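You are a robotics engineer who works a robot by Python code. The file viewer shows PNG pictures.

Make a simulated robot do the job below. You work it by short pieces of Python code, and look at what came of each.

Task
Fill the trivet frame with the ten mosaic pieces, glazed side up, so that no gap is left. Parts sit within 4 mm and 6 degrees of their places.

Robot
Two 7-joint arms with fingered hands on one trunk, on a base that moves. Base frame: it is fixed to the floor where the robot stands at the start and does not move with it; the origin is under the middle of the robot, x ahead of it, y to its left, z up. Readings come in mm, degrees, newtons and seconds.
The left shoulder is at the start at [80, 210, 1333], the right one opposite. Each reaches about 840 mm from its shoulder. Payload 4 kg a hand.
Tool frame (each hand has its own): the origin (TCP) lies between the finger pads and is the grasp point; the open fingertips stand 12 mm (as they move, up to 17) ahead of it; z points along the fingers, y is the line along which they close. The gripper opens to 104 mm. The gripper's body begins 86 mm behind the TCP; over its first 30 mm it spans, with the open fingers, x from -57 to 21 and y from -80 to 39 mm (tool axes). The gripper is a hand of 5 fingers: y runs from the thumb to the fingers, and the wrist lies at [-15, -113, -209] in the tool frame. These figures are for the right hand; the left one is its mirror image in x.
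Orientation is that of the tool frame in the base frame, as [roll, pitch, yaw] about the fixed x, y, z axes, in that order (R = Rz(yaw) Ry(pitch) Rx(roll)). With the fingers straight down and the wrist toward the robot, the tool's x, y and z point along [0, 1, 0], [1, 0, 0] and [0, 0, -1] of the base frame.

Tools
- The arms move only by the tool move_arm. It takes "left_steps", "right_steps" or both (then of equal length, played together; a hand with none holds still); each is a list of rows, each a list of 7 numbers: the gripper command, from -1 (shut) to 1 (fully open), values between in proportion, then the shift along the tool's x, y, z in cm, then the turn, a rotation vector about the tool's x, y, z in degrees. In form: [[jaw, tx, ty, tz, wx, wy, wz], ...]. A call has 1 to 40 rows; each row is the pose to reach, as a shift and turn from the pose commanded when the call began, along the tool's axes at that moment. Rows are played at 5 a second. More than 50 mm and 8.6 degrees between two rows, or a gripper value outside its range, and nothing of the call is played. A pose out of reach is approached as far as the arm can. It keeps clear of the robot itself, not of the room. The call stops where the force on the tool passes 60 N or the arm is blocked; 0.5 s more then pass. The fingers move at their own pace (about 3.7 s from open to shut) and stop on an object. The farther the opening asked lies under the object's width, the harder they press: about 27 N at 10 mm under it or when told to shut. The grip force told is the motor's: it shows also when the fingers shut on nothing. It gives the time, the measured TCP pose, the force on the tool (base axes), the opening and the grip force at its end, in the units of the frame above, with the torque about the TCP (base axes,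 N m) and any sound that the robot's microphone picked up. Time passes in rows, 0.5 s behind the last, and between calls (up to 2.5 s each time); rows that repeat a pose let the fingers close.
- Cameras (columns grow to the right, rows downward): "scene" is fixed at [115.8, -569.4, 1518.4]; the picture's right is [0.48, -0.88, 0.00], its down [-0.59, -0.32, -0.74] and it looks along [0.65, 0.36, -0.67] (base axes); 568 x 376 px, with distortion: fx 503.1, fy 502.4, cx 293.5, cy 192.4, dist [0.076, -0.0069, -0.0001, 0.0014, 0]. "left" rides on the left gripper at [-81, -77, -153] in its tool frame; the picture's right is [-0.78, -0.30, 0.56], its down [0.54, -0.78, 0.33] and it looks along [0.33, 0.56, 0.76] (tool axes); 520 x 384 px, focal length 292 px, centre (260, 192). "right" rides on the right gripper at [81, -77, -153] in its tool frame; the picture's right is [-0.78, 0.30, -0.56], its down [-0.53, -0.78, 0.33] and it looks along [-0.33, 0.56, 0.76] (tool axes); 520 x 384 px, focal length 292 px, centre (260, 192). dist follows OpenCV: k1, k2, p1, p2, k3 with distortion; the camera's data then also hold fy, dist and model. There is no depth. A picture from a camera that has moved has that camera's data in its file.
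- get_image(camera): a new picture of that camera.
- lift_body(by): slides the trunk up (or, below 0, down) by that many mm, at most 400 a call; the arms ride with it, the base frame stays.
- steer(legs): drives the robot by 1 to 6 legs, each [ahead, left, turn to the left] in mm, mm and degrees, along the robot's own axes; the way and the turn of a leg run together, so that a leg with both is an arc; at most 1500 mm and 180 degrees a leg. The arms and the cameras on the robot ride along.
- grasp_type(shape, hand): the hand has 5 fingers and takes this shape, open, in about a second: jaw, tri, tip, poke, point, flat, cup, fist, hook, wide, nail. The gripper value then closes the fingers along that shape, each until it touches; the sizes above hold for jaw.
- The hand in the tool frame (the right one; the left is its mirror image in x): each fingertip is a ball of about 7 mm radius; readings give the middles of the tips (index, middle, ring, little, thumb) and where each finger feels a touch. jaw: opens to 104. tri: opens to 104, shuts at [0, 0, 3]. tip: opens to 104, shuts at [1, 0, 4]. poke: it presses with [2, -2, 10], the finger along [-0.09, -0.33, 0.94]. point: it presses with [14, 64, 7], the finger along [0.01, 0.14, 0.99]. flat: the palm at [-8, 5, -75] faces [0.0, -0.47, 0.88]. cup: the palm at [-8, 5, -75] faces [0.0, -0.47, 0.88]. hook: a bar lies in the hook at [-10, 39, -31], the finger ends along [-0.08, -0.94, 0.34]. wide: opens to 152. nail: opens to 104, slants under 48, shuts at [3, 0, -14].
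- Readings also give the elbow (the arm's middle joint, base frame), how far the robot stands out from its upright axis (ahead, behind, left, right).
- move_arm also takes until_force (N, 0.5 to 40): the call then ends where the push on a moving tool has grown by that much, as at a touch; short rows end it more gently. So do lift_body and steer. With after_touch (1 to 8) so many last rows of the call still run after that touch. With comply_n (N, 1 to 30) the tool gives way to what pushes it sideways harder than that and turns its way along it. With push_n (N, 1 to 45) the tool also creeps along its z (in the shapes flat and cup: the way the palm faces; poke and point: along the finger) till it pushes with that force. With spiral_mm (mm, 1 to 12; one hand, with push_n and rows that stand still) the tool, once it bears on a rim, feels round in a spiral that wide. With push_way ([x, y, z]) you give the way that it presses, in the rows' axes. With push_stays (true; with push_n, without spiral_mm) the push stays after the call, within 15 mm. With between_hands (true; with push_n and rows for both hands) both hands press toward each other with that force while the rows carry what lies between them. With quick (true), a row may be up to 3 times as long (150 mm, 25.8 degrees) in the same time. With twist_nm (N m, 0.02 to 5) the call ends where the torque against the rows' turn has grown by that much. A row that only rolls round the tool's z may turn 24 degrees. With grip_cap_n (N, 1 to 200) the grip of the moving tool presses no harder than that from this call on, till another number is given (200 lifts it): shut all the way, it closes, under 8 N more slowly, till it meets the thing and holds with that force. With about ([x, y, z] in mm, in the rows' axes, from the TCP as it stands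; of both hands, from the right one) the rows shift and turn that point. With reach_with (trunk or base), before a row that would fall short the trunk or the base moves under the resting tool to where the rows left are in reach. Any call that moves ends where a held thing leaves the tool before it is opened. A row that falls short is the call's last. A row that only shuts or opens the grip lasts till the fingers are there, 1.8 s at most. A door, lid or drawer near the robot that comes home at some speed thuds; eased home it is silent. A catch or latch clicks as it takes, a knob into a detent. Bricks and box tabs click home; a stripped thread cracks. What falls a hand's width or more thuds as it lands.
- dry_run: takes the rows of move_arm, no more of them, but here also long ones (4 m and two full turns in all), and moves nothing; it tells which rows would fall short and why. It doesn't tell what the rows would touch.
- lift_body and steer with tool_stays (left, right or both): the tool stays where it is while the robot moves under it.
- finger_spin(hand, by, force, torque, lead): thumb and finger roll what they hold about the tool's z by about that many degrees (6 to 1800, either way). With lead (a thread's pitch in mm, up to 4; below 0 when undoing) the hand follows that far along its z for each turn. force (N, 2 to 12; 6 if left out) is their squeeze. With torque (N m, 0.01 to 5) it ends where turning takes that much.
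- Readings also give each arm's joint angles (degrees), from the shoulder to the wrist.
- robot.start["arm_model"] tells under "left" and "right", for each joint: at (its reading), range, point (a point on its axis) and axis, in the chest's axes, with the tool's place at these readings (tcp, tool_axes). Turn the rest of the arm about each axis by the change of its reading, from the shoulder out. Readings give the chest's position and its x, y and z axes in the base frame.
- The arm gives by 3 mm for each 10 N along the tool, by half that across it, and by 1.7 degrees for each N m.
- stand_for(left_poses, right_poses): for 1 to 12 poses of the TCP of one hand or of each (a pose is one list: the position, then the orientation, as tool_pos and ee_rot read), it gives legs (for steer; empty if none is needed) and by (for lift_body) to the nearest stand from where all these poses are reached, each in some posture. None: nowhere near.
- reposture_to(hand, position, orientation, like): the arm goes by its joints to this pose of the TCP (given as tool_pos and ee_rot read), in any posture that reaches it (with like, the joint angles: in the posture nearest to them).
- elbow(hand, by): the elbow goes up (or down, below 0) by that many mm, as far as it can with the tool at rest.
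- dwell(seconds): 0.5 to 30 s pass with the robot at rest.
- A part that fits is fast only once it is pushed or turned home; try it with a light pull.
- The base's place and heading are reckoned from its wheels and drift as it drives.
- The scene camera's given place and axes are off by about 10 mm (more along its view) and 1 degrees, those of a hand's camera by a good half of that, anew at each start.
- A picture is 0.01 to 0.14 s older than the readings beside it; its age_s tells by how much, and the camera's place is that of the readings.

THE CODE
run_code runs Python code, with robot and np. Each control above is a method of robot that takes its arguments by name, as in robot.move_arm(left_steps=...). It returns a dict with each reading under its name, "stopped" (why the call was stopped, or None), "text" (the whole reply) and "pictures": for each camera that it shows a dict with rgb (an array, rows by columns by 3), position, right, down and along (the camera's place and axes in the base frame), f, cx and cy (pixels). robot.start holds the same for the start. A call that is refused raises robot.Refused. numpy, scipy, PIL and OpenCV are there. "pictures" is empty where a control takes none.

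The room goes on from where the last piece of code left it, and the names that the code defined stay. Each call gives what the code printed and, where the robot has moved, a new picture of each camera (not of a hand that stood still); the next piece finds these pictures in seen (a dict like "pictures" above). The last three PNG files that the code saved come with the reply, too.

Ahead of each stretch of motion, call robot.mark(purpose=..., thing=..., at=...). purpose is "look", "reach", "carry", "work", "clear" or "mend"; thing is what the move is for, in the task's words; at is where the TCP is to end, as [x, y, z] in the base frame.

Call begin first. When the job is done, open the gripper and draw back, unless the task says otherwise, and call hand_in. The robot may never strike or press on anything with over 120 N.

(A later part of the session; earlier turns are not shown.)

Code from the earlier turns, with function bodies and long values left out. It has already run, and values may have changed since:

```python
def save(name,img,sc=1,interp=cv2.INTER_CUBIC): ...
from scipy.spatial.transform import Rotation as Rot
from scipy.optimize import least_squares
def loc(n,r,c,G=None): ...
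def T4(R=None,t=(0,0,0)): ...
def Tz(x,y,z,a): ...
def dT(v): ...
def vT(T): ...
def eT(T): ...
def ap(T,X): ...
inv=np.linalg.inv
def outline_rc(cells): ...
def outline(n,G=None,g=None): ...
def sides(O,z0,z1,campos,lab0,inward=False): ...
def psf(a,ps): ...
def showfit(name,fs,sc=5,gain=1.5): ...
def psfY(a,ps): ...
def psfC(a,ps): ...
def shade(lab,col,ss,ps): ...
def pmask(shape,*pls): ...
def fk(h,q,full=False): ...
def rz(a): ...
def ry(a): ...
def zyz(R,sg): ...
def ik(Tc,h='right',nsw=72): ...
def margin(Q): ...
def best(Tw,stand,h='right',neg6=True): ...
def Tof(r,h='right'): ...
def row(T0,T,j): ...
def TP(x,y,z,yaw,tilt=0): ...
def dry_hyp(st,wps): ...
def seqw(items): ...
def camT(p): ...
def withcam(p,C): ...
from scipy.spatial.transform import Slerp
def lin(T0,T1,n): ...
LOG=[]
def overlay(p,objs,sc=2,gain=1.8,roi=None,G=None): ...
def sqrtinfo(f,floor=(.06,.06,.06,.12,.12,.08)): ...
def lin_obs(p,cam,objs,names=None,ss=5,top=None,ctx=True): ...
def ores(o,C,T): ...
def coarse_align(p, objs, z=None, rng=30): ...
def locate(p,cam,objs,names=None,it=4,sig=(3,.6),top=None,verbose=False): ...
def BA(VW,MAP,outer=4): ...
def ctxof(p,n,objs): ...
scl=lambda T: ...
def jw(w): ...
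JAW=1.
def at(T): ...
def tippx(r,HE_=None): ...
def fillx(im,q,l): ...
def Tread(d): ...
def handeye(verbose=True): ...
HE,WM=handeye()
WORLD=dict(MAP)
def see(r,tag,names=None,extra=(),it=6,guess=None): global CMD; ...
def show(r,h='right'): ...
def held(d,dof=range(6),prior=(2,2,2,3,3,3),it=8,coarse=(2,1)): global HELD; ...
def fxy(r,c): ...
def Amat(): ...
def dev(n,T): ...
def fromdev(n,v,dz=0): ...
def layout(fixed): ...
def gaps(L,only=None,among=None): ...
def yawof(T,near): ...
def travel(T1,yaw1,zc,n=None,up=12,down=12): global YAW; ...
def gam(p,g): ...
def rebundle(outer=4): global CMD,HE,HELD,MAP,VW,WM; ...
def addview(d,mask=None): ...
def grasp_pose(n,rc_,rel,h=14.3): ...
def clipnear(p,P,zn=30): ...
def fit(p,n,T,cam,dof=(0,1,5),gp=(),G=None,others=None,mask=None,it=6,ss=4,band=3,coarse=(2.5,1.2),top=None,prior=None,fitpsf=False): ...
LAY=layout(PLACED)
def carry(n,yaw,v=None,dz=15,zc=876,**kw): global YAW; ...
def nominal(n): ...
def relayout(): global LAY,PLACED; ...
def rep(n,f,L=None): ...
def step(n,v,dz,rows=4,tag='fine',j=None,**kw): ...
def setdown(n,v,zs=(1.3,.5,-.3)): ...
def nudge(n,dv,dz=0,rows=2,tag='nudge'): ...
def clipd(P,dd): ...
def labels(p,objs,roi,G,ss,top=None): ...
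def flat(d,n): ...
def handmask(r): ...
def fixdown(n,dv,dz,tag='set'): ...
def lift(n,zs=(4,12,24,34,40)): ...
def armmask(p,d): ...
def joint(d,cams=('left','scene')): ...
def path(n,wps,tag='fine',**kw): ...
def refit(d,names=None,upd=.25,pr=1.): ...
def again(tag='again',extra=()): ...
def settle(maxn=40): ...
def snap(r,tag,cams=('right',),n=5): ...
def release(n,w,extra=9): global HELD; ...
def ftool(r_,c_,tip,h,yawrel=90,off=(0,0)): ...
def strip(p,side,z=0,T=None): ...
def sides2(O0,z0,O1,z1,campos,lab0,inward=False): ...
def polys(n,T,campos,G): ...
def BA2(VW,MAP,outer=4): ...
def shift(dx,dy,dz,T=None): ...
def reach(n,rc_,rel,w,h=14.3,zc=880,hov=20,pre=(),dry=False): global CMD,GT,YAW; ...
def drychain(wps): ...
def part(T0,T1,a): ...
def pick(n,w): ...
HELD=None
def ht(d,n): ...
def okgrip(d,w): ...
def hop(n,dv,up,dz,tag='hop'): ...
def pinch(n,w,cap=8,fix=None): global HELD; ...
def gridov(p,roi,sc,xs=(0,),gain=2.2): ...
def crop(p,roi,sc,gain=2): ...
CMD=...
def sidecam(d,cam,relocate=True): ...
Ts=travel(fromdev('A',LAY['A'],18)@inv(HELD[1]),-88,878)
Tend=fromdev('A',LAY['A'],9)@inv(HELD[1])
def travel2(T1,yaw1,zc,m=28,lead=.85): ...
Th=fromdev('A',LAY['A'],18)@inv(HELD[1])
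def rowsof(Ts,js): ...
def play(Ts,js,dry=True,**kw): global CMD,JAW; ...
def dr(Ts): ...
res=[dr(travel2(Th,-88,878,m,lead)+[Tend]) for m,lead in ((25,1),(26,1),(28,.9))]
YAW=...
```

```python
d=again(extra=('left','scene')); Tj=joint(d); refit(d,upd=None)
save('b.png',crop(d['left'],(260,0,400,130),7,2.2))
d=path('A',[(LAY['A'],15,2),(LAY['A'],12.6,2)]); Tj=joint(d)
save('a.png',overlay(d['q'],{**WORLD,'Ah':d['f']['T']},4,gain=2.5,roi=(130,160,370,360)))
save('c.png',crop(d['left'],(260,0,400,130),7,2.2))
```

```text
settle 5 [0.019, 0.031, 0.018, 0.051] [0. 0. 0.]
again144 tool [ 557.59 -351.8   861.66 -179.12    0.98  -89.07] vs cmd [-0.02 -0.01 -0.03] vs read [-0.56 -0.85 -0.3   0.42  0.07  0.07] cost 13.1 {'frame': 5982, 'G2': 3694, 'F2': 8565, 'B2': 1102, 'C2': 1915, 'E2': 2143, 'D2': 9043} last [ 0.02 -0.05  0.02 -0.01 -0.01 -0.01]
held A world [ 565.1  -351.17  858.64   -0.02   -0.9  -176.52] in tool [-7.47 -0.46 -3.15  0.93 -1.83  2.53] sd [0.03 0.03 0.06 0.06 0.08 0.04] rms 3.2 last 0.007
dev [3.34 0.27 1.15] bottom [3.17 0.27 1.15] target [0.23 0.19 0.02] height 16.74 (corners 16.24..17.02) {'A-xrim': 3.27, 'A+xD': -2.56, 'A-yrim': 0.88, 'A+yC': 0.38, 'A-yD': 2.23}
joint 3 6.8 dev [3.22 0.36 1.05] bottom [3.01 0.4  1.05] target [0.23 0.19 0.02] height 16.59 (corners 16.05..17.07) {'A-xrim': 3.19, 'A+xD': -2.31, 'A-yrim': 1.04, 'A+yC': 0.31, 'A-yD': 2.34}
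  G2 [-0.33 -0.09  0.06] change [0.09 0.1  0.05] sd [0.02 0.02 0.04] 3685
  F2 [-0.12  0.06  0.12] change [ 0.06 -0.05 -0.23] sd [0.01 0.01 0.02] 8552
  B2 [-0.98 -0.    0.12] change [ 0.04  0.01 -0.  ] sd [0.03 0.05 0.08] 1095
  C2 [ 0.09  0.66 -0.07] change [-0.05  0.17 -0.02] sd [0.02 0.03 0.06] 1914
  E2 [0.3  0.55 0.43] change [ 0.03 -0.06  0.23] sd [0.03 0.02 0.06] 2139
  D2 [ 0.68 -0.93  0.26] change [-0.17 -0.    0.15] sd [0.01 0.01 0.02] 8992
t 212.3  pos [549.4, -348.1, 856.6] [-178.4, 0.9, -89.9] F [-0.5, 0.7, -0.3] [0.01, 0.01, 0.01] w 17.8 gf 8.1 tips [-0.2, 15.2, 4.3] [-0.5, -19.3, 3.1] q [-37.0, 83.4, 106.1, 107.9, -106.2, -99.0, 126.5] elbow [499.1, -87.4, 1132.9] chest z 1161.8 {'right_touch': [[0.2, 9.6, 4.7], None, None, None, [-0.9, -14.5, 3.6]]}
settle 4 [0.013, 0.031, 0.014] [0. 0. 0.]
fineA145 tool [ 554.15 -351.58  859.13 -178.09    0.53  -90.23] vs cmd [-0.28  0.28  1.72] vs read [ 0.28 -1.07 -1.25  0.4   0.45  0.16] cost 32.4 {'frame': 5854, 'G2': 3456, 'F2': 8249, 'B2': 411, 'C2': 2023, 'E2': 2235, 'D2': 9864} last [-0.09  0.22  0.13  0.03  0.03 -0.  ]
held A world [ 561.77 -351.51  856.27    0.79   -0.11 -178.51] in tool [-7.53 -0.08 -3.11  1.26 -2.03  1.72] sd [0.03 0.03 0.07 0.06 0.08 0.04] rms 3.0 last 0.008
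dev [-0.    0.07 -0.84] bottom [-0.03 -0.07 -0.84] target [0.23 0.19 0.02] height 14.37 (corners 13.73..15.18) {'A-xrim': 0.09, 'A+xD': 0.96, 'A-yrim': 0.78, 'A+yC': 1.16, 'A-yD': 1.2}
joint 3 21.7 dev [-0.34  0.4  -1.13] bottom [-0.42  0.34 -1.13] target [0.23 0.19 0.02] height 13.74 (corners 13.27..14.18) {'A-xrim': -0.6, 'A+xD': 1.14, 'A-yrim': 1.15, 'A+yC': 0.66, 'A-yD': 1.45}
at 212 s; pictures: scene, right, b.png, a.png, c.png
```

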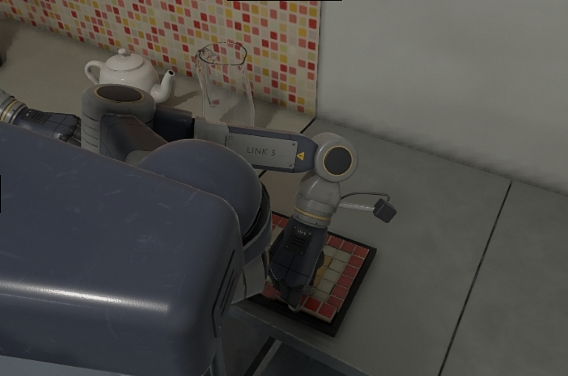

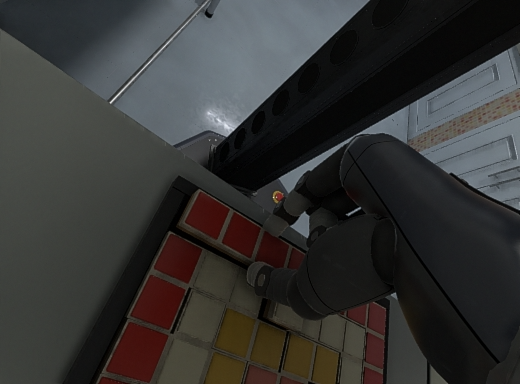

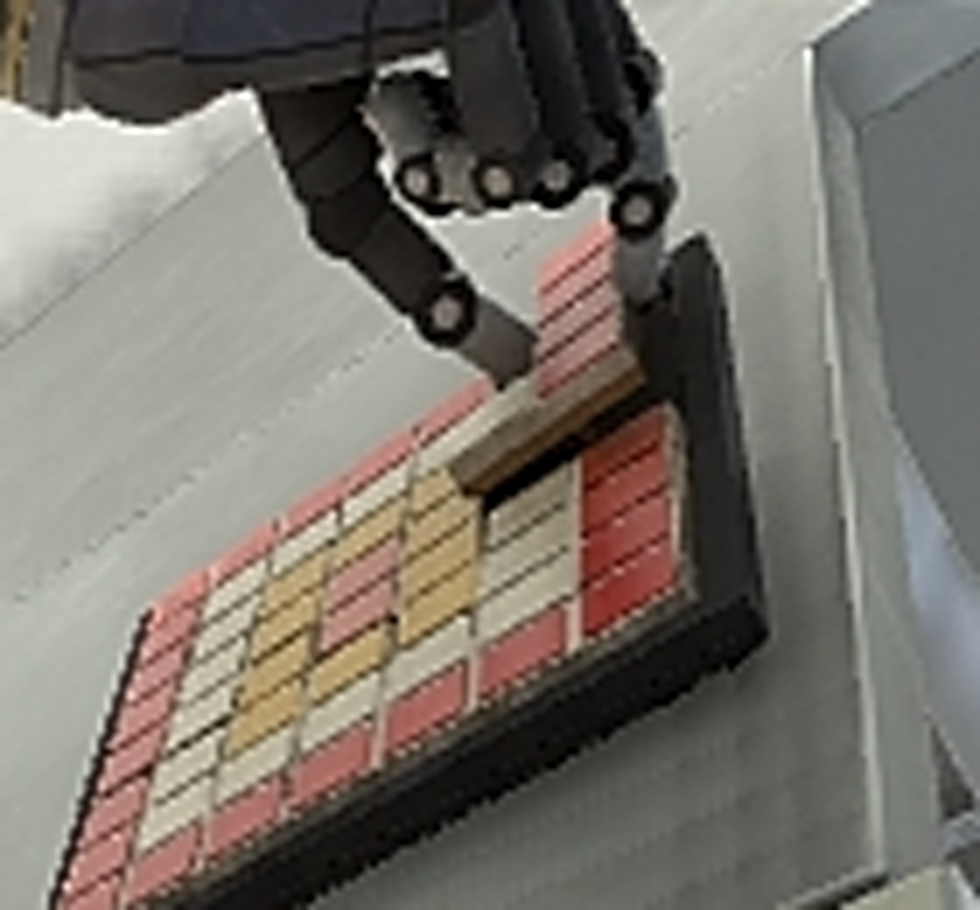

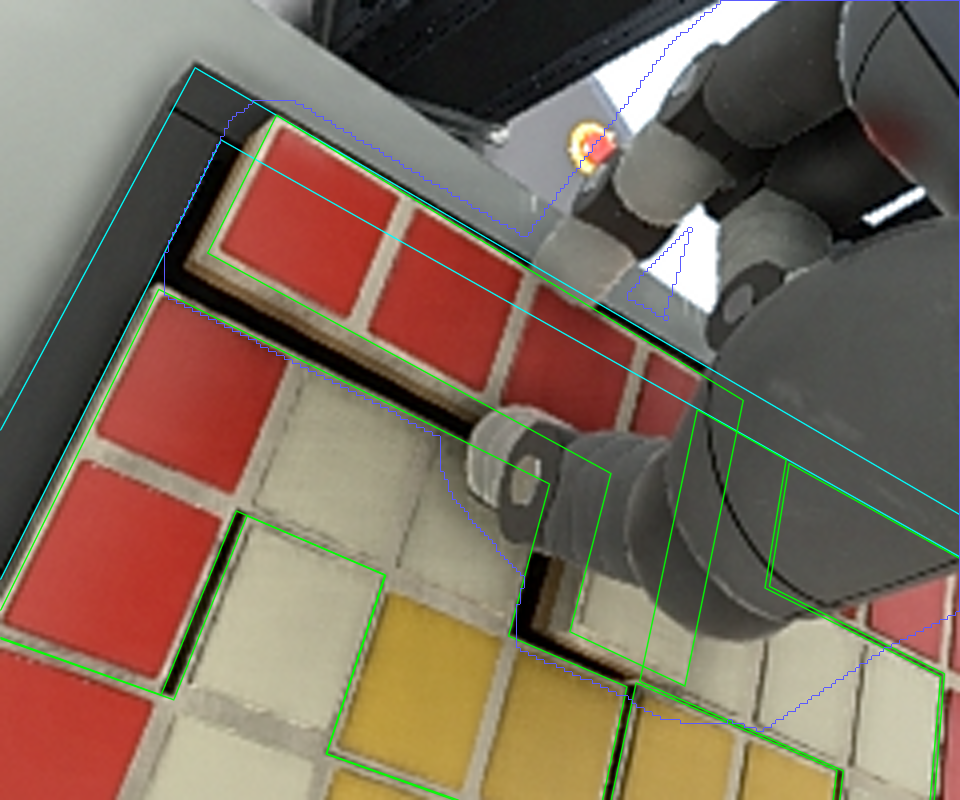

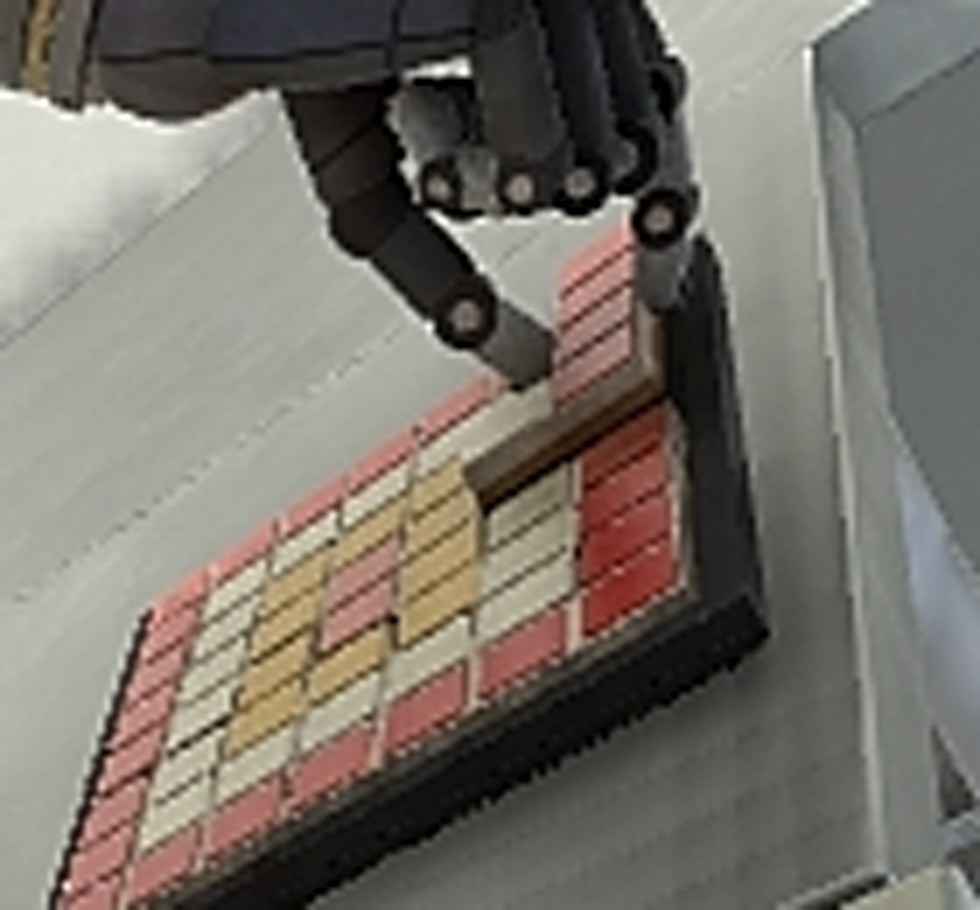

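```python
WORLD['D2']=fromdev('D',np.array([0.73,-0.93,0.18])); WORLD['F2']=fromdev('F',np.array([-0.16,0.08,0.24])); WORLD['G2']=fromdev('G',np.array([-0.32,-0.11,0.1])); WORLD['C2']=fromdev('C',np.array([0.14,0.55,-0.06])); relayout()
for i in range(2): d=again(extra=('left','scene'))
Tj=joint(d)
```

```text
settle 4 [0.014, 0.018, 0.014] [0. 0. 0.]
again146 tool [ 554.14 -350.99  857.78 -178.12    0.9   -90.11] vs cmd [-0.01  0.6  -1.34] vs read [-0.29 -1.03  0.1   0.37  0.08  0.06] cost 6.1 {'frame': 6010, 'G2': 3448, 'F2': 8410, 'B2': 420, 'C2': 2027, 'E2': 2233, 'D2': 9934} last [-0.02 -0.01  0.02 -0.    0.   -0.  ]
held A world [ 561.82 -350.92  855.      0.53   -0.21 -178.41] in tool [-7.58 -0.04 -3.03  1.37 -2.11  1.71] sd [0.03 0.03 0.06 0.06 0.07 0.03] rms 2.7 last 0.005
dev [ 0.06  0.66 -0.73] bottom [ 0.02  0.56 -0.73] target [0.16 0.22 0.05] height 13.10 (corners 12.60..13.69) {'A-xrim': 0.25, 'A+xD': 0.81, 'A-yrim': 1.43, 'A+yC': 0.63, 'A-yD': 1.9}
settle 4 [0.013, 0.012, 0.013] [0. 0. 0.]
again147 tool [ 554.14 -350.99  857.76 -178.12    0.91  -90.11] vs cmd [-0.    0.   -0.02] vs read [-0.29 -1.03  0.12  0.37  0.07  0.06] cost 4.4 {'frame': 6011, 'G2': 3448, 'F2': 8410, 'B2': 420, 'C2': 2027, 'E2': 2233, 'D2': 9933} last [-0.03 -0.01  0.02 -0.    0.01 -0.01]
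held A world [ 561.82 -350.92  855.01    0.52   -0.15 -178.41] in tool [-7.59 -0.04 -3.01  1.37 -2.06  1.71] sd [0.03 0.03 0.06 0.06 0.07 0.03] rms 2.8 last 0.007
dev [ 0.07  0.66 -0.73] bottom [ 0.04  0.56 -0.73] target [0.16 0.22 0.05] height 13.11 (corners 12.64..13.67) {'A-xrim': 0.26, 'A+xD': 0.79, 'A-yrim': 1.42, 'A+yC': 0.63, 'A-yD': 1.89}
joint 3 8.4 dev [-0.08  0.78 -0.92] bottom [-0.15  0.76 -0.92] target [0.16 0.22 0.05] height 12.84 (corners 12.52..13.09) {'A-xrim': -0.12, 'A+xD': 0.85, 'A-yrim': 1.6, 'A+yC': 0.38, 'A-yD': 1.98}
at 212 s; pictures: none, as the robot has not moved
```

```python
d=nudge('A',(0.2,-0.4,0.6),dz=-1.3,rows=2)
d=again(extra=('left','scene')); Tj=joint(d)
```

```text
t 213.0  pos [549.3, -348.5, 854.3] [-178.4, 0.8, -89.4] F [0.5, 0.3, -1.0] [-0.01, -0.01, -0.01] w 17.8 gf 8.3 tips [-0.2, 15.2, 4.3] [-0.5, -19.3, 3.1] q [-37.1, 83.0, 106.3, 107.9, -106.0, -98.7, 126.1] elbow [502.4, -88.8, 1131.7] chest z 1161.7 {'right_touch': [[-0.4, 10.0, 4.6], None, None, None, [0.2, -14.3, 3.4]]}
settle 6 [0.025, 0.066, 0.026, 0.022, 0.012] [0. 0. 0.]
nudgeA148 tool [ 553.63 -351.8   855.92 -178.22    0.83  -89.59] vs cmd [-0.73 -0.34 -0.54] vs read [ 0.11 -0.95  0.08  0.35  0.14  0.08] cost 6.8 {'frame': 6002, 'G2': 3309, 'F2': 8400, 'B2': 367, 'C2': 2108, 'E2': 2297, 'D2': 9994} last [-0.02 -0.02  0.03 -0.01  0.01 -0.  ]
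held A world [ 561.28 -351.66  853.08    0.49   -0.45 -177.93] in tool [-7.56 -0.05 -3.08  1.27 -2.25  1.65] sd [0.03 0.03 0.07 0.06 0.08 0.04] rms 2.8 last 0.004
dev [-0.51 -0.06 -0.26] bottom [-0.59 -0.15 -0.26] target [0.16 0.22 0.05] height 11.18 (corners 10.57..11.80) {'A-xrim': 0.11, 'A+xD': 1.78, 'A-yrim': 0.78, 'A+yC': 1.49, 'A-yD': 1.45}
settle 4 [0.031, 0.018, 0.021] [0. 0. 0.]
again149 tool [ 553.62 -351.79  855.91 -178.22    0.83  -89.6 ] vs cmd [-0.01  0.01 -0.01] vs read [ 0.11 -0.95  0.09  0.35  0.13  0.08] cost 6.4 {'frame': 6006, 'G2': 3309, 'F2': 8401, 'B2': 365, 'C2': 2108, 'E2': 2296, 'D2': 10003} last [-0.02  0.    0.01  0.    0.01  0.  ]
held A world [ 561.27 -351.65  853.06    0.49   -0.47 -177.94] in tool [-7.55 -0.05 -3.09  1.27 -2.28  1.65] sd [0.03 0.03 0.07 0.06 0.08 0.04] rms 2.8 last 0.006
dev [-0.52 -0.05 -0.27] bottom [-0.61 -0.14 -0.27] target [0.16 0.22 0.05] height 11.16 (corners 10.54..11.79) {'A-xrim': 0.09, 'A+xD': 1.79, 'A-yrim': 0.79, 'A+yC': 1.47, 'A-yD': 1.46}
joint 3 10.1 dev [-0.65  0.13 -0.47] bottom [-0.78  0.1  -0.47] target [0.16 0.22 0.05] height 10.81 (corners 10.28..11.21) {'A-xrim': -0.3, 'A+xD': 1.81, 'A-yrim': 0.99, 'A+yC': 1.18, 'A-yD': 1.58}
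at 213 s; pictures: scene
```

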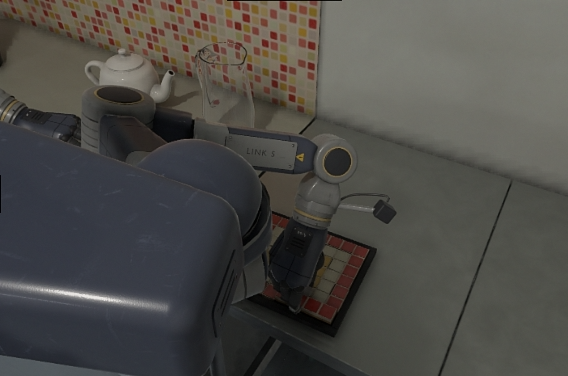

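```python
r=play([shift(0.3,0.1,-0.9),shift(0.7,0.25,-1.5),shift(1.05,0.3,-1.7)],JAW)
d=see(r,'setA'+str(len(LOG)),it=12,guess=CMD); f=held(d,coarse=(1.2,)); rep('A',f)
d=again(extra=('left','scene')); Tj=joint(d)
save('a.png',overlay(d['q'],{**WORLD,'Ah':d['f']['T']},4,gain=2.5,roi=(130,160,370,360)))
save('c.png',crop(d['left'],(260,0,400,130),7,2.2))
```

```text
t 214.1  pos [550.7, -347.4, 853.6] [-178.4, 0.8, -89.4] F [-0.5, 0.0, -0.3] [-0.01, -0.01, 0.01] w 17.8 gf 8.3 tips [-0.2, 15.2, 4.3] [-0.5, -19.3, 3.1] q [-37.0, 82.9, 106.3, 107.4, -105.9, -98.8, 126.5] elbow [499.3, -87.1, 1131.6] chest z 1161.7 {'right_touch': [[-0.2, 10.7, 4.7], None, None, None, [-0.4, -13.8, 4.1]]}
settle 4 [0.026, 0.026, 0.015] [0. 0. 0.]
setA150 tool [ 555.37 -351.08  855.07 -178.21    0.84  -89.63] vs cmd [0.72 0.37 0.86] vs read [ 0.74 -1.34 -0.25  0.3   0.1   0.  ] cost 7.5 {'frame': 6163, 'G2': 3523, 'F2': 8729, 'B2': 612, 'C2': 2092, 'E2': 2306, 'D2': 9513} last [ 0.04 -0.01 -0.03  0.   -0.01  0.01]
held A world [ 563.01 -350.91  852.15    0.46   -0.47 -177.98] in tool [-7.54 -0.08 -3.16  1.24 -2.28  1.64] sd [0.03 0.03 0.07 0.06 0.08 0.04] rms 2.9 last 0.015
dev [ 1.25  0.62 -0.31] bottom [ 1.17  0.53 -0.31] target [0.16 0.22 0.05] height 10.25 (corners 9.66..10.85) {'A-xrim': 1.82, 'A+xD': -0.01, 'A-yrim': 1.45, 'A+yC': 0.79, 'A-yD': 2.11}
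settle 4 [0.033, 0.024, 0.018] [0. 0. 0.]
again151 tool [ 555.37 -351.08  855.09 -178.2     0.83  -89.63] vs cmd [ 0.   -0.01  0.02] vs read [ 0.74 -1.34 -0.27  0.31  0.1   0.  ] cost 7.3 {'frame': 6162, 'G2': 3522, 'F2': 8725, 'B2': 613, 'C2': 2092, 'E2': 2306, 'D2': 9508} last [ 0.03 -0.02 -0.01 -0.   -0.01  0.  ]
held A world [ 563.01 -350.91  852.17    0.47   -0.46 -177.98] in tool [-7.54 -0.08 -3.16  1.25 -2.28  1.64] sd [0.03 0.03 0.07 0.06 0.08 0.04] rms 2.8 last 0.006
dev [ 1.25  0.61 -0.31] bottom [ 1.17  0.53 -0.31] target [0.16 0.22 0.05] height 10.27 (corners 9.67..10.87) {'A-xrim': 1.82, 'A+xD': -0.02, 'A-yrim': 1.45, 'A+yC': 0.8, 'A-yD': 2.1}
joint 3 6.9 dev [ 1.1   0.72 -0.44] bottom [ 0.99  0.67 -0.44] target [0.16 0.22 0.05] height 10.07 (corners 9.58..10.48) {'A-xrim': 1.5, 'A+xD': 0.06, 'A-yrim': 1.58, 'A+yC': 0.61, 'A-yD': 2.17}
at 214 s; pictures: scene, a.png, c.png
```

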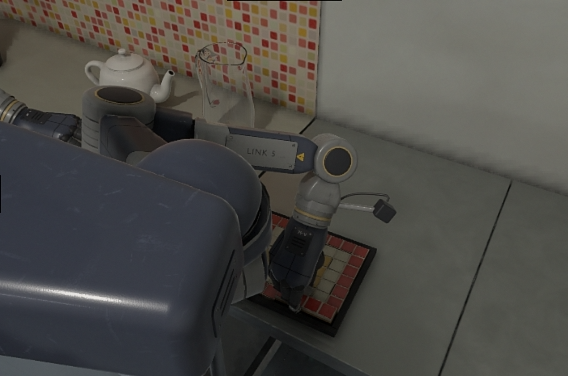

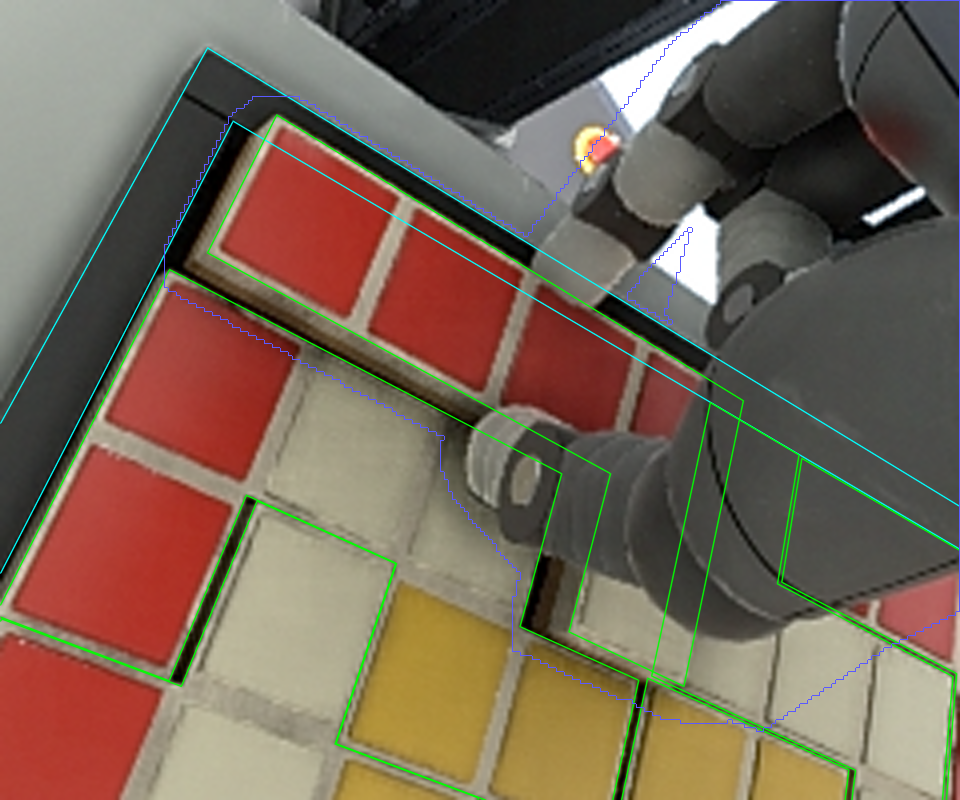

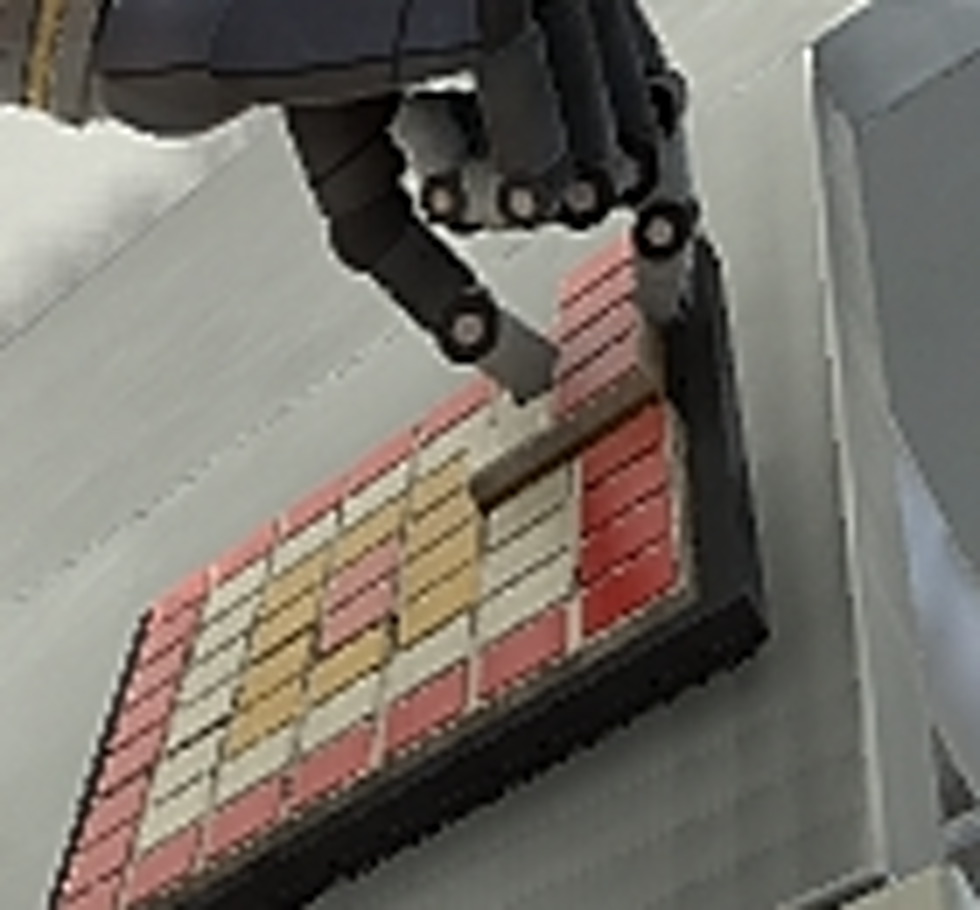

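```python
r=play([shift(-0.35,-0.1,-0.3),shift(-0.45,-0.15,-0.9)],JAW)
d=see(r,'setA'+str(len(LOG)),it=12,guess=CMD); f=held(d,coarse=(1.2,)); rep('A',f)
d=again(extra=('left','scene')); Tj=joint(d)
```

```text
t 214.8  pos [549.6, -349.3, 853.8] [-178.4, 0.8, -89.4] F [0.6, -0.6, 0.8] [-0.01, -0.02, -0.04] w 17.8 gf 8.2 tips [-0.2, 15.2, 4.3] [-0.5, -19.3, 3.1] q [-37.1, 82.8, 106.4, 107.5, -105.8, -98.7, 126.4] elbow [499.3, -87.1, 1131.6] chest z 1161.8 {'right_touch': [[-0.2, 9.4, 3.6], None, None, None, [0.1, -15.2, 4.8]]}
settle 4 [0.02, 0.013, 0.017] [0. 0. 0.]
setA152 tool [ 554.77 -351.44  854.31 -178.18    0.82  -89.64] vs cmd [-0.16 -0.19  0.12] vs read [-0.01 -0.44  0.16  0.22  0.13  0.08] cost 6.2 {'frame': 6127, 'G2': 3440, 'F2': 8664, 'B2': 489, 'C2': 2127, 'E2': 2327, 'D2': 9638} last [ 0.   -0.03  0.01 -0.01 -0.   -0.  ]
held A world [ 562.43 -351.42  851.34    0.5    -0.55 -178.5 ] in tool [-7.56  0.06 -3.22  1.29 -2.39  1.14] sd [0.03 0.03 0.07 0.07 0.08 0.04] rms 2.7 last 0.006
dev [ 0.65  0.14 -0.82] bottom [ 0.55  0.04 -0.82] target [0.16 0.22 0.05] height 9.44 (corners 8.76..10.10) {'A-xrim': 0.68, 'A+xD': 0.22, 'A-yrim': 0.89, 'A+yC': 1.12, 'A-yD': 1.32}
settle 6 [0.013, 0.041, 0.021, 0.045, 0.013] [0. 0. 0.]
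again153 tool [ 554.76 -351.44  854.3  -178.16    0.82  -89.64] vs cmd [-0.01  0.   -0.02] vs read [-0.01 -0.43  0.17  0.24  0.12  0.08] cost 6.3 {'frame': 6109, 'G2': 3435, 'F2': 8663, 'B2': 489, 'C2': 2127, 'E2': 2327, 'D2': 9637} last [ 0.01 -0.04  0.02 -0.01 -0.   -0.01]
held A world [ 562.44 -351.43  851.36    0.53   -0.49 -178.49] in tool [-7.58  0.08 -3.18  1.32 -2.35  1.15] sd [0.03 0.03 0.07 0.06 0.08 0.04] rms 2.8 last 0.006
dev [ 0.66  0.12 -0.81] bottom [ 0.57  0.02 -0.81] target [0.16 0.22 0.05] height 9.46 (corners 8.80..10.14) {'A-xrim': 0.71, 'A+xD': 0.21, 'A-yrim': 0.88, 'A+yC': 1.15, 'A-yD': 1.31}
joint 3 6.6 dev [ 0.54  0.23 -0.95] bottom [ 0.4   0.18 -0.95] target [0.16 0.22 0.05] height 9.27 (corners 8.65..9.77) {'A-xrim': 0.41, 'A+xD': 0.28, 'A-yrim': 1.01, 'A+yC': 0.95, 'A-yD': 1.39}
at 215 s; pictures: scene
```

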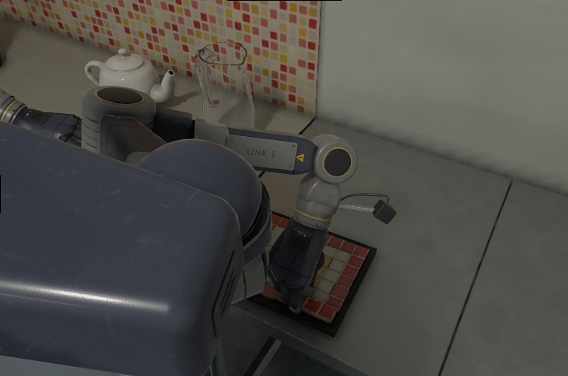

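```python
d=release('A',24.3,extra=7)
d['q']['mask']=d['right']['mask']; refit(d,upd=None)
save('c.png',crop(d['left'],(260,0,400,150),7,2.2))
```

```text
t 216.3  pos [549.7, -349.0, 853.8] [-178.4, 0.8, -89.4] F [0.3, -0.2, 0.3] [-0.02, -0.03, 0.0] w 29.7 gf 0.0 tips [-0.6, 22.0, 4.2] [0.2, -24.0, 4.4] q [-37.1, 82.8, 106.4, 107.5, -105.7, -98.7, 126.4] elbow [499.3, -87.1, 1131.6] chest z 1161.8 {'left_mean force': [0.02, -0.15, 0.17], 'right_mean force': [0.11, -0.21, 0.26], 'right_touch': [None, None, None, None, [4.4, -28.0, 11.8]]}
settle 4 [0.021, 0.031, 0.014] [0. 0. 0.]
relA154 tool [ 554.87 -351.15  854.31 -178.17    0.84  -89.61] vs cmd [0.11 0.29 0.02] vs read [-0.02 -0.46  0.13  0.24  0.13  0.07] cost 7.7 {'frame': 6572, 'G2': 3455, 'F2': 8703, 'B2': 522, 'C2': 2120, 'E2': 2324, 'D2': 8721} last [ 0.02  0.02 -0.03  0.01 -0.    0.  ]
held A world [ 562.88 -350.81  841.93    0.27   -0.11 -177.61] in tool [ -7.61  -0.11 -12.63   1.04  -1.98   2.  ] sd [0.04 0.03 0.08 0.07 0.09 0.04] rms 3.3 last 0.078
dev [1.13 0.73 0.06] bottom [1.11 0.68 0.06] target [0.16 0.22 0.05] height 0.03 (corners -0.23..0.33) {'A-xrim': 2.02, 'A+xD': 0.32, 'A-yrim': 1.62, 'A+yC': 0.65, 'A-yD': 2.46}
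flat 3.29 dev [ 1.11  0.77 -0.05] bottom [ 1.11  0.77 -0.05] target [0.16 0.22 0.05] height 0.00 (corners 0.00..0.00) {'A-xrim': 2.01, 'A+xD': 0.23, 'A-yrim': 1.73, 'A+yC': 0.62, 'A-yD': 2.49}
  G2 [-0.23  0.04  0.04] change [ 0.09  0.15 -0.06] sd [0.02 0.01 0.03] 3457
  F2 [-0.12  0.03  0.13] change [ 0.04 -0.05 -0.11] sd [0.01 0.01 0.02] 8702
  C2 [ 0.09  0.68 -0.05] change [-0.05  0.13  0.01] sd [0.02 0.02 0.06] 2121
  E2 [0.29 0.58 0.34] change [ 0.01 -0.03  0.15] sd [0.02 0.03 0.06] 2320
  D2 [ 0.7  -0.91  0.23] change [-0.03  0.02  0.05] sd [0.01 0.01 0.01] 9937
  A2 [ 1.11  0.77 -0.06] change [ 0.   -0.   -0.01] sd [0.01 0.01 0.02] 4527
at 216 s; pictures: scene, right, a.png, c.png
```

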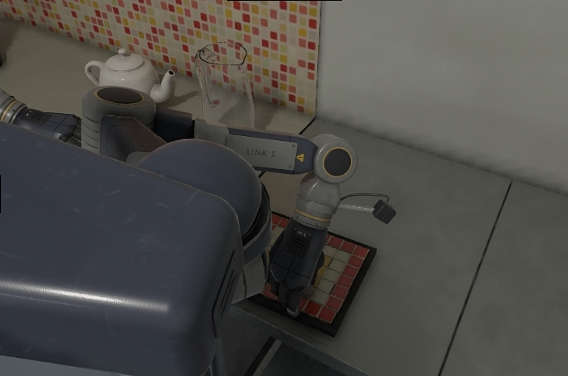

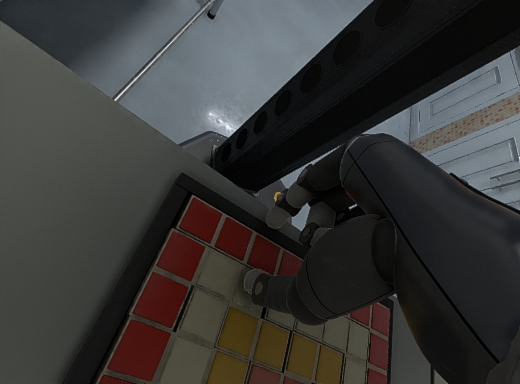

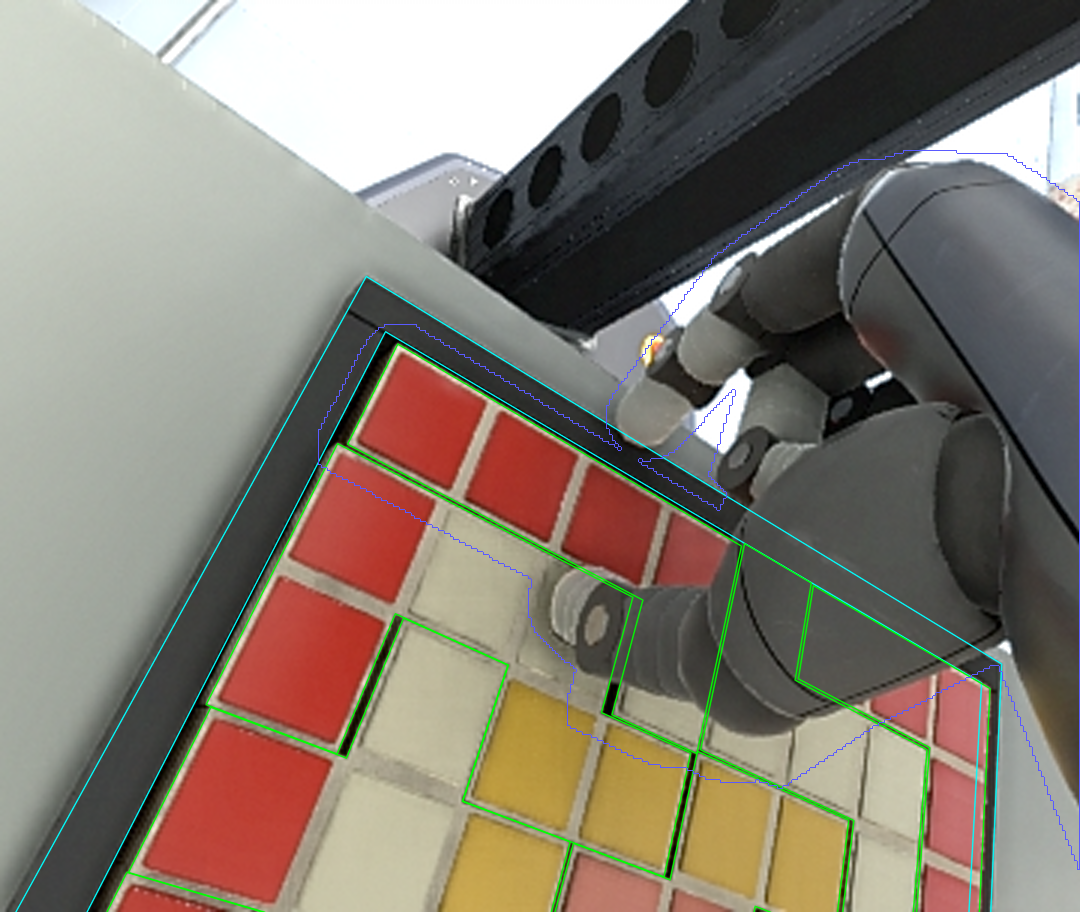

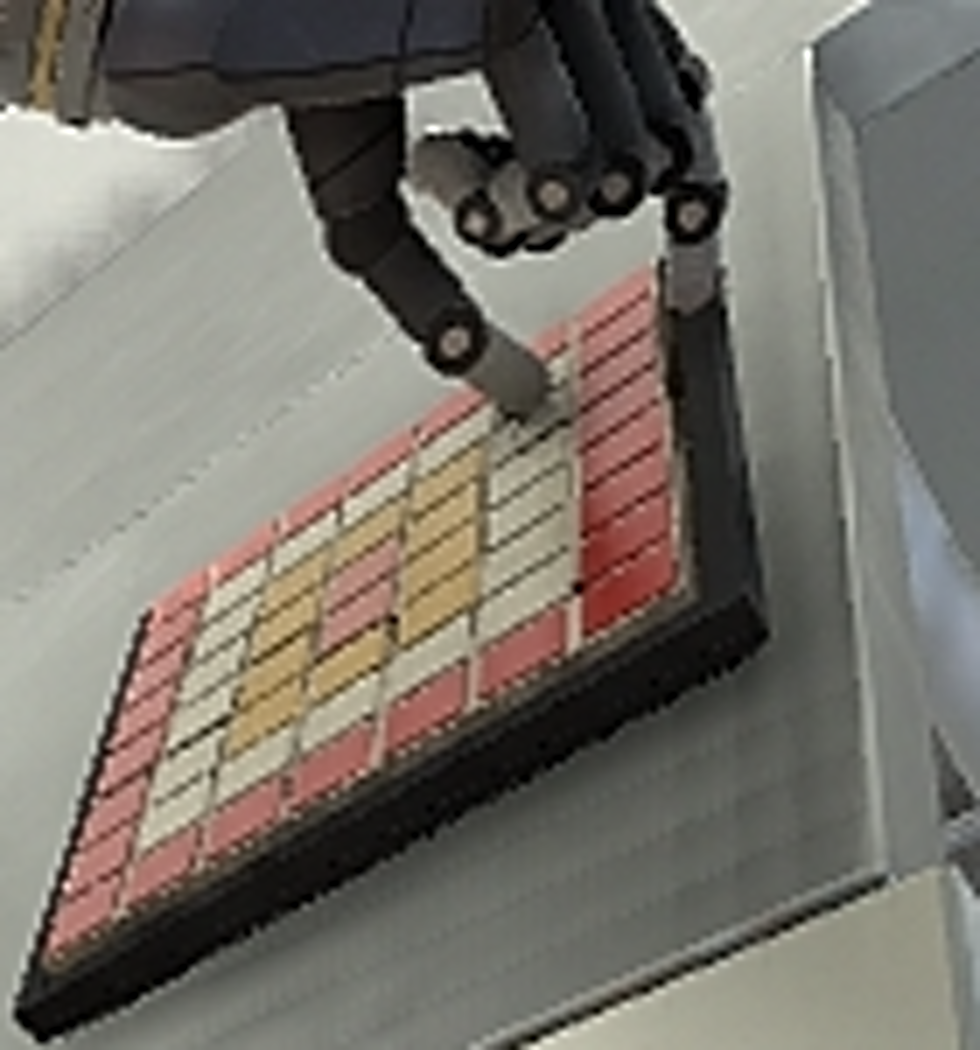

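```python
Tc=TP(565,-345,1010,0); N=15
sm=lambda a:(lambda a:a*a*(3-2*a))(np.clip(a,0,1))
y0=yawof(CMD,YAW); p0=CMD[:3,3]; p1=Tc[:3,3]
sl=Slerp([0,1],Rot.from_matrix([rz(-y0)@CMD[:3,:3],Tc[:3,:3]]))
v=np.minimum(np.minimum(np.arange(1,14),np.arange(13,0,-1))/3,1); a=np.r_[0,0,np.cumsum(v)/v.sum()]
vz=np.minimum(np.minimum(np.arange(1,N+1),np.arange(N,0,-1)/2)/3,1); sz=np.cumsum(vz)/vz.sum()
Ts=[T4(rz(y0*(1-b))@sl(min(b,1)).as_matrix(),[*(p0+(p1-p0)*b)[:2],p0[2]+(p1[2]-p0[2])*c]) for b,c in zip(a,sz)]
js=[JAW,JAW]+list(np.linspace(JAW,1,13)[1:])+[1.]
robot.mark(purpose='clear',thing='trivet frame',at=at(Tc))
r=play(Ts,js); YAW=0
d=see(r,'final',it=14,extra=('left','scene')); d=again(extra=('left','scene'))
save('a.png',crop(d['right'],(0,60,330,384),3,2.2))
save('b.png',crop(d['left'],(250,20,390,160),7,2.2))
save('c.png',crop(d['scene'],(210,190,400,350),5,2.2))
```

```text
t 219.8  pos [561.3, -342.4, 1008.1] [-180.0, 0.1, 0.2] F [-0.6, -1.2, 0.2] [-0.02, -0.03, -0.02] w 103.7 gf 0.0 tips [-0.4, 58.4, 2.1] [-0.2, -59.4, 2.0] q [-75.0, 92.5, 76.3, 126.6, -130.8, -78.4, 56.6] elbow [310.1, -47.1, 1175.0] chest z 1163.5 {}
settle 4 [0.025, 0.013, 0.025] [0. 0. 0.]
final tool [ 566.06 -345.1  1008.82  179.92    0.09    0.11] vs cmd [ 1.06 -0.1  -1.18] vs read [ 0.62 -0.9   0.47 -0.13  0.04  0.05] cost 30.2 {'frame': 5047, 'G2': 5183, 'H2': 4248, 'I2': 2129, 'J2': 4538, 'F2': 3106, 'B2': 4096, 'C2': 5278, 'E2': 1569, 'D2': 3411, 'A2': 2787} last [-0.02  0.03 -0.01  0.01 -0.    0.01]
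settle 4 [0.016, 0.027, 0.011] [0. 0. 0.]
again156 tool [ 565.97 -345.02 1008.78  179.89    0.06    0.11] vs cmd [-0.09  0.08 -0.04] vs read [ 0.53 -0.97  0.52 -0.16  0.08  0.04] cost 28.9 {'frame': 5053, 'G2': 5187, 'H2': 4257, 'I2': 2129, 'J2': 4543, 'F2': 3102, 'B2': 4090, 'C2': 5278, 'E2': 1567, 'D2': 3408, 'A2': 2786} last [ 0.01  0.01  0.01  0.   -0.    0.  ]
at 220 s; pictures: scene, right, a.png, b.png, c.png
```

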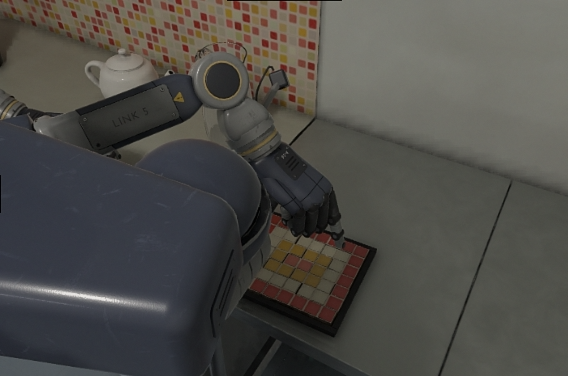

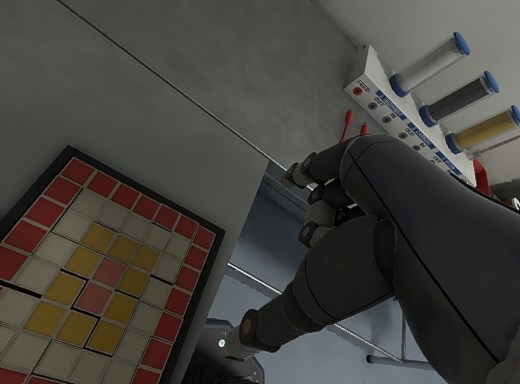

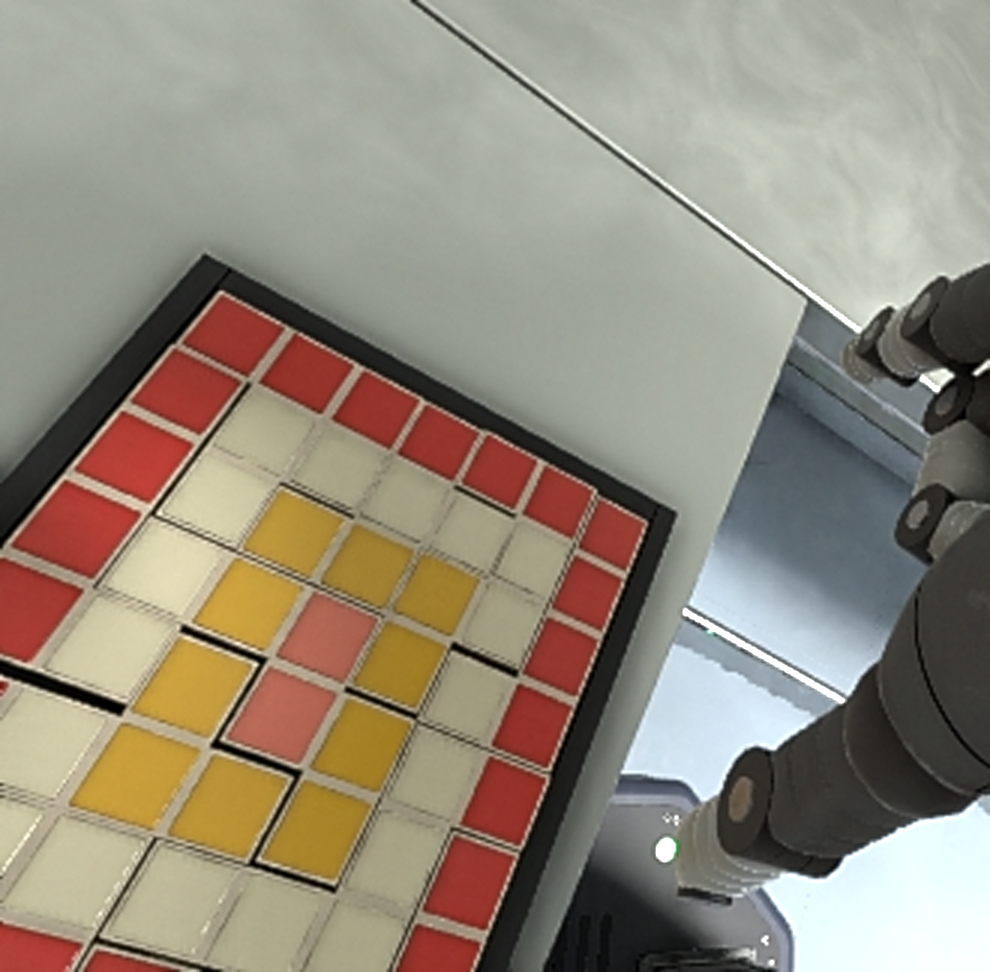

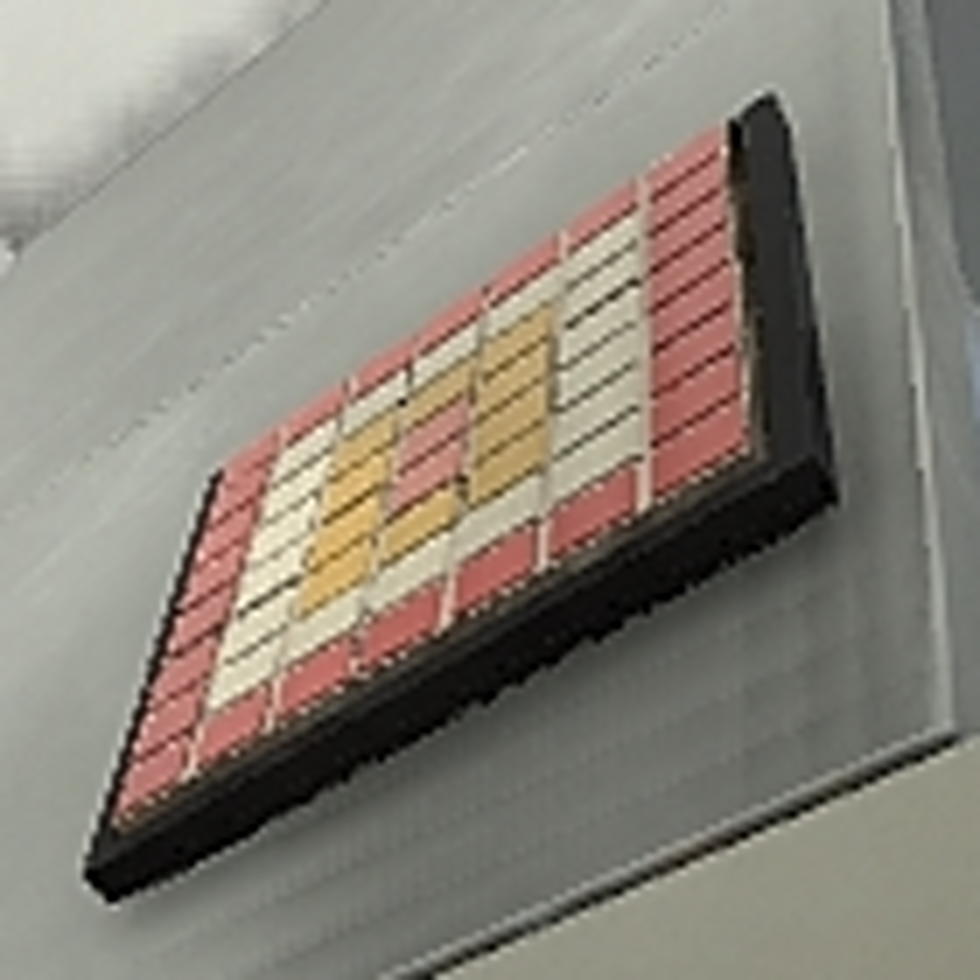

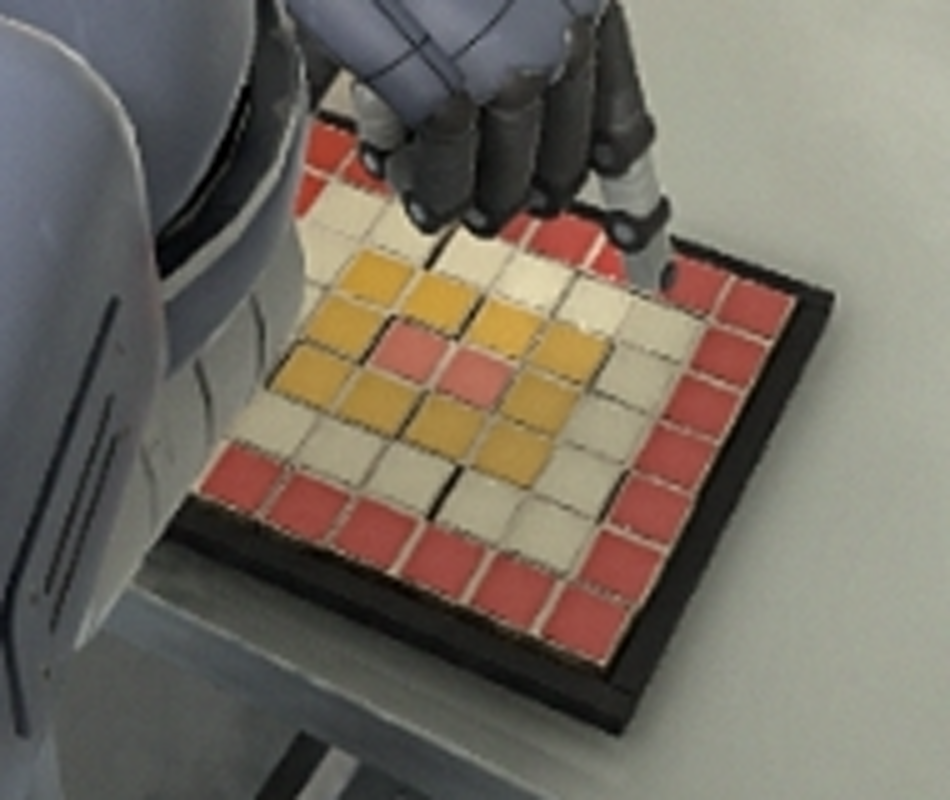

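```python
ps=[('right',d['q'])]+[(c,sidecam(d,c)) for c in ('left','scene')]
for n in 'ABCDEFGHIJ':
    k=n+'2'; T=WORLD[k]
    for it in range(4):
        ob=[(camT(p),lin_obs(p,c,{**WORLD,k:T},[k]).get(k)) for c,p in ps]; ob=[o for o in ob if o[1] is not None and o[1][3]>100]
        s=least_squares(lambda v:np.concatenate([ores(o,C,T@dT(v)) for C,o in ob]),np.zeros(6)); T=T@dT(s.x)
    v=dev(n,T); E=inv(fromdev(n,v))@T; O=ap(E,outline(n))[:,2]
    print(n,'cams',len(ob),'dev',v,'height %.2f (%.2f..%.2f)'%(E[2,3],O.min(),O.max()))
```

```text
A cams 3 dev [1.07 0.85 0.07] height -0.04 (-0.30..0.43)
B cams 3 dev [-0.9  -0.04  0.1 ] height -0.13 (-0.23..-0.01)
C cams 2 dev [ 0.12  0.53 -0.08] height 0.09 (-0.20..0.33)
D cams 3 dev [ 0.75 -0.93  0.15] height 0.04 (-0.08..0.14)
E cams 2 dev [0.21 0.59 0.25] height -0.40 (-0.58..-0.19)
F cams 3 dev [-0.09  0.11  0.21] height 0.02 (-0.21..0.21)
G cams 3 dev [-0.21 -0.02  0.07] height 0.20 (0.11..0.31)
H cams 3 dev [0.13 1.45 0.36] height 0.36 (0.22..0.48)
I cams 2 dev [0.03 0.66 0.4 ] height 0.15 (-0.06..0.38)
J cams 3 dev [-0.4  -0.87 -0.01] height -0.04 (-0.64..0.70)
at 220 s; pictures: none, as the robot has not moved
```

Request:
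hand_in()

```text
Handed in.
```

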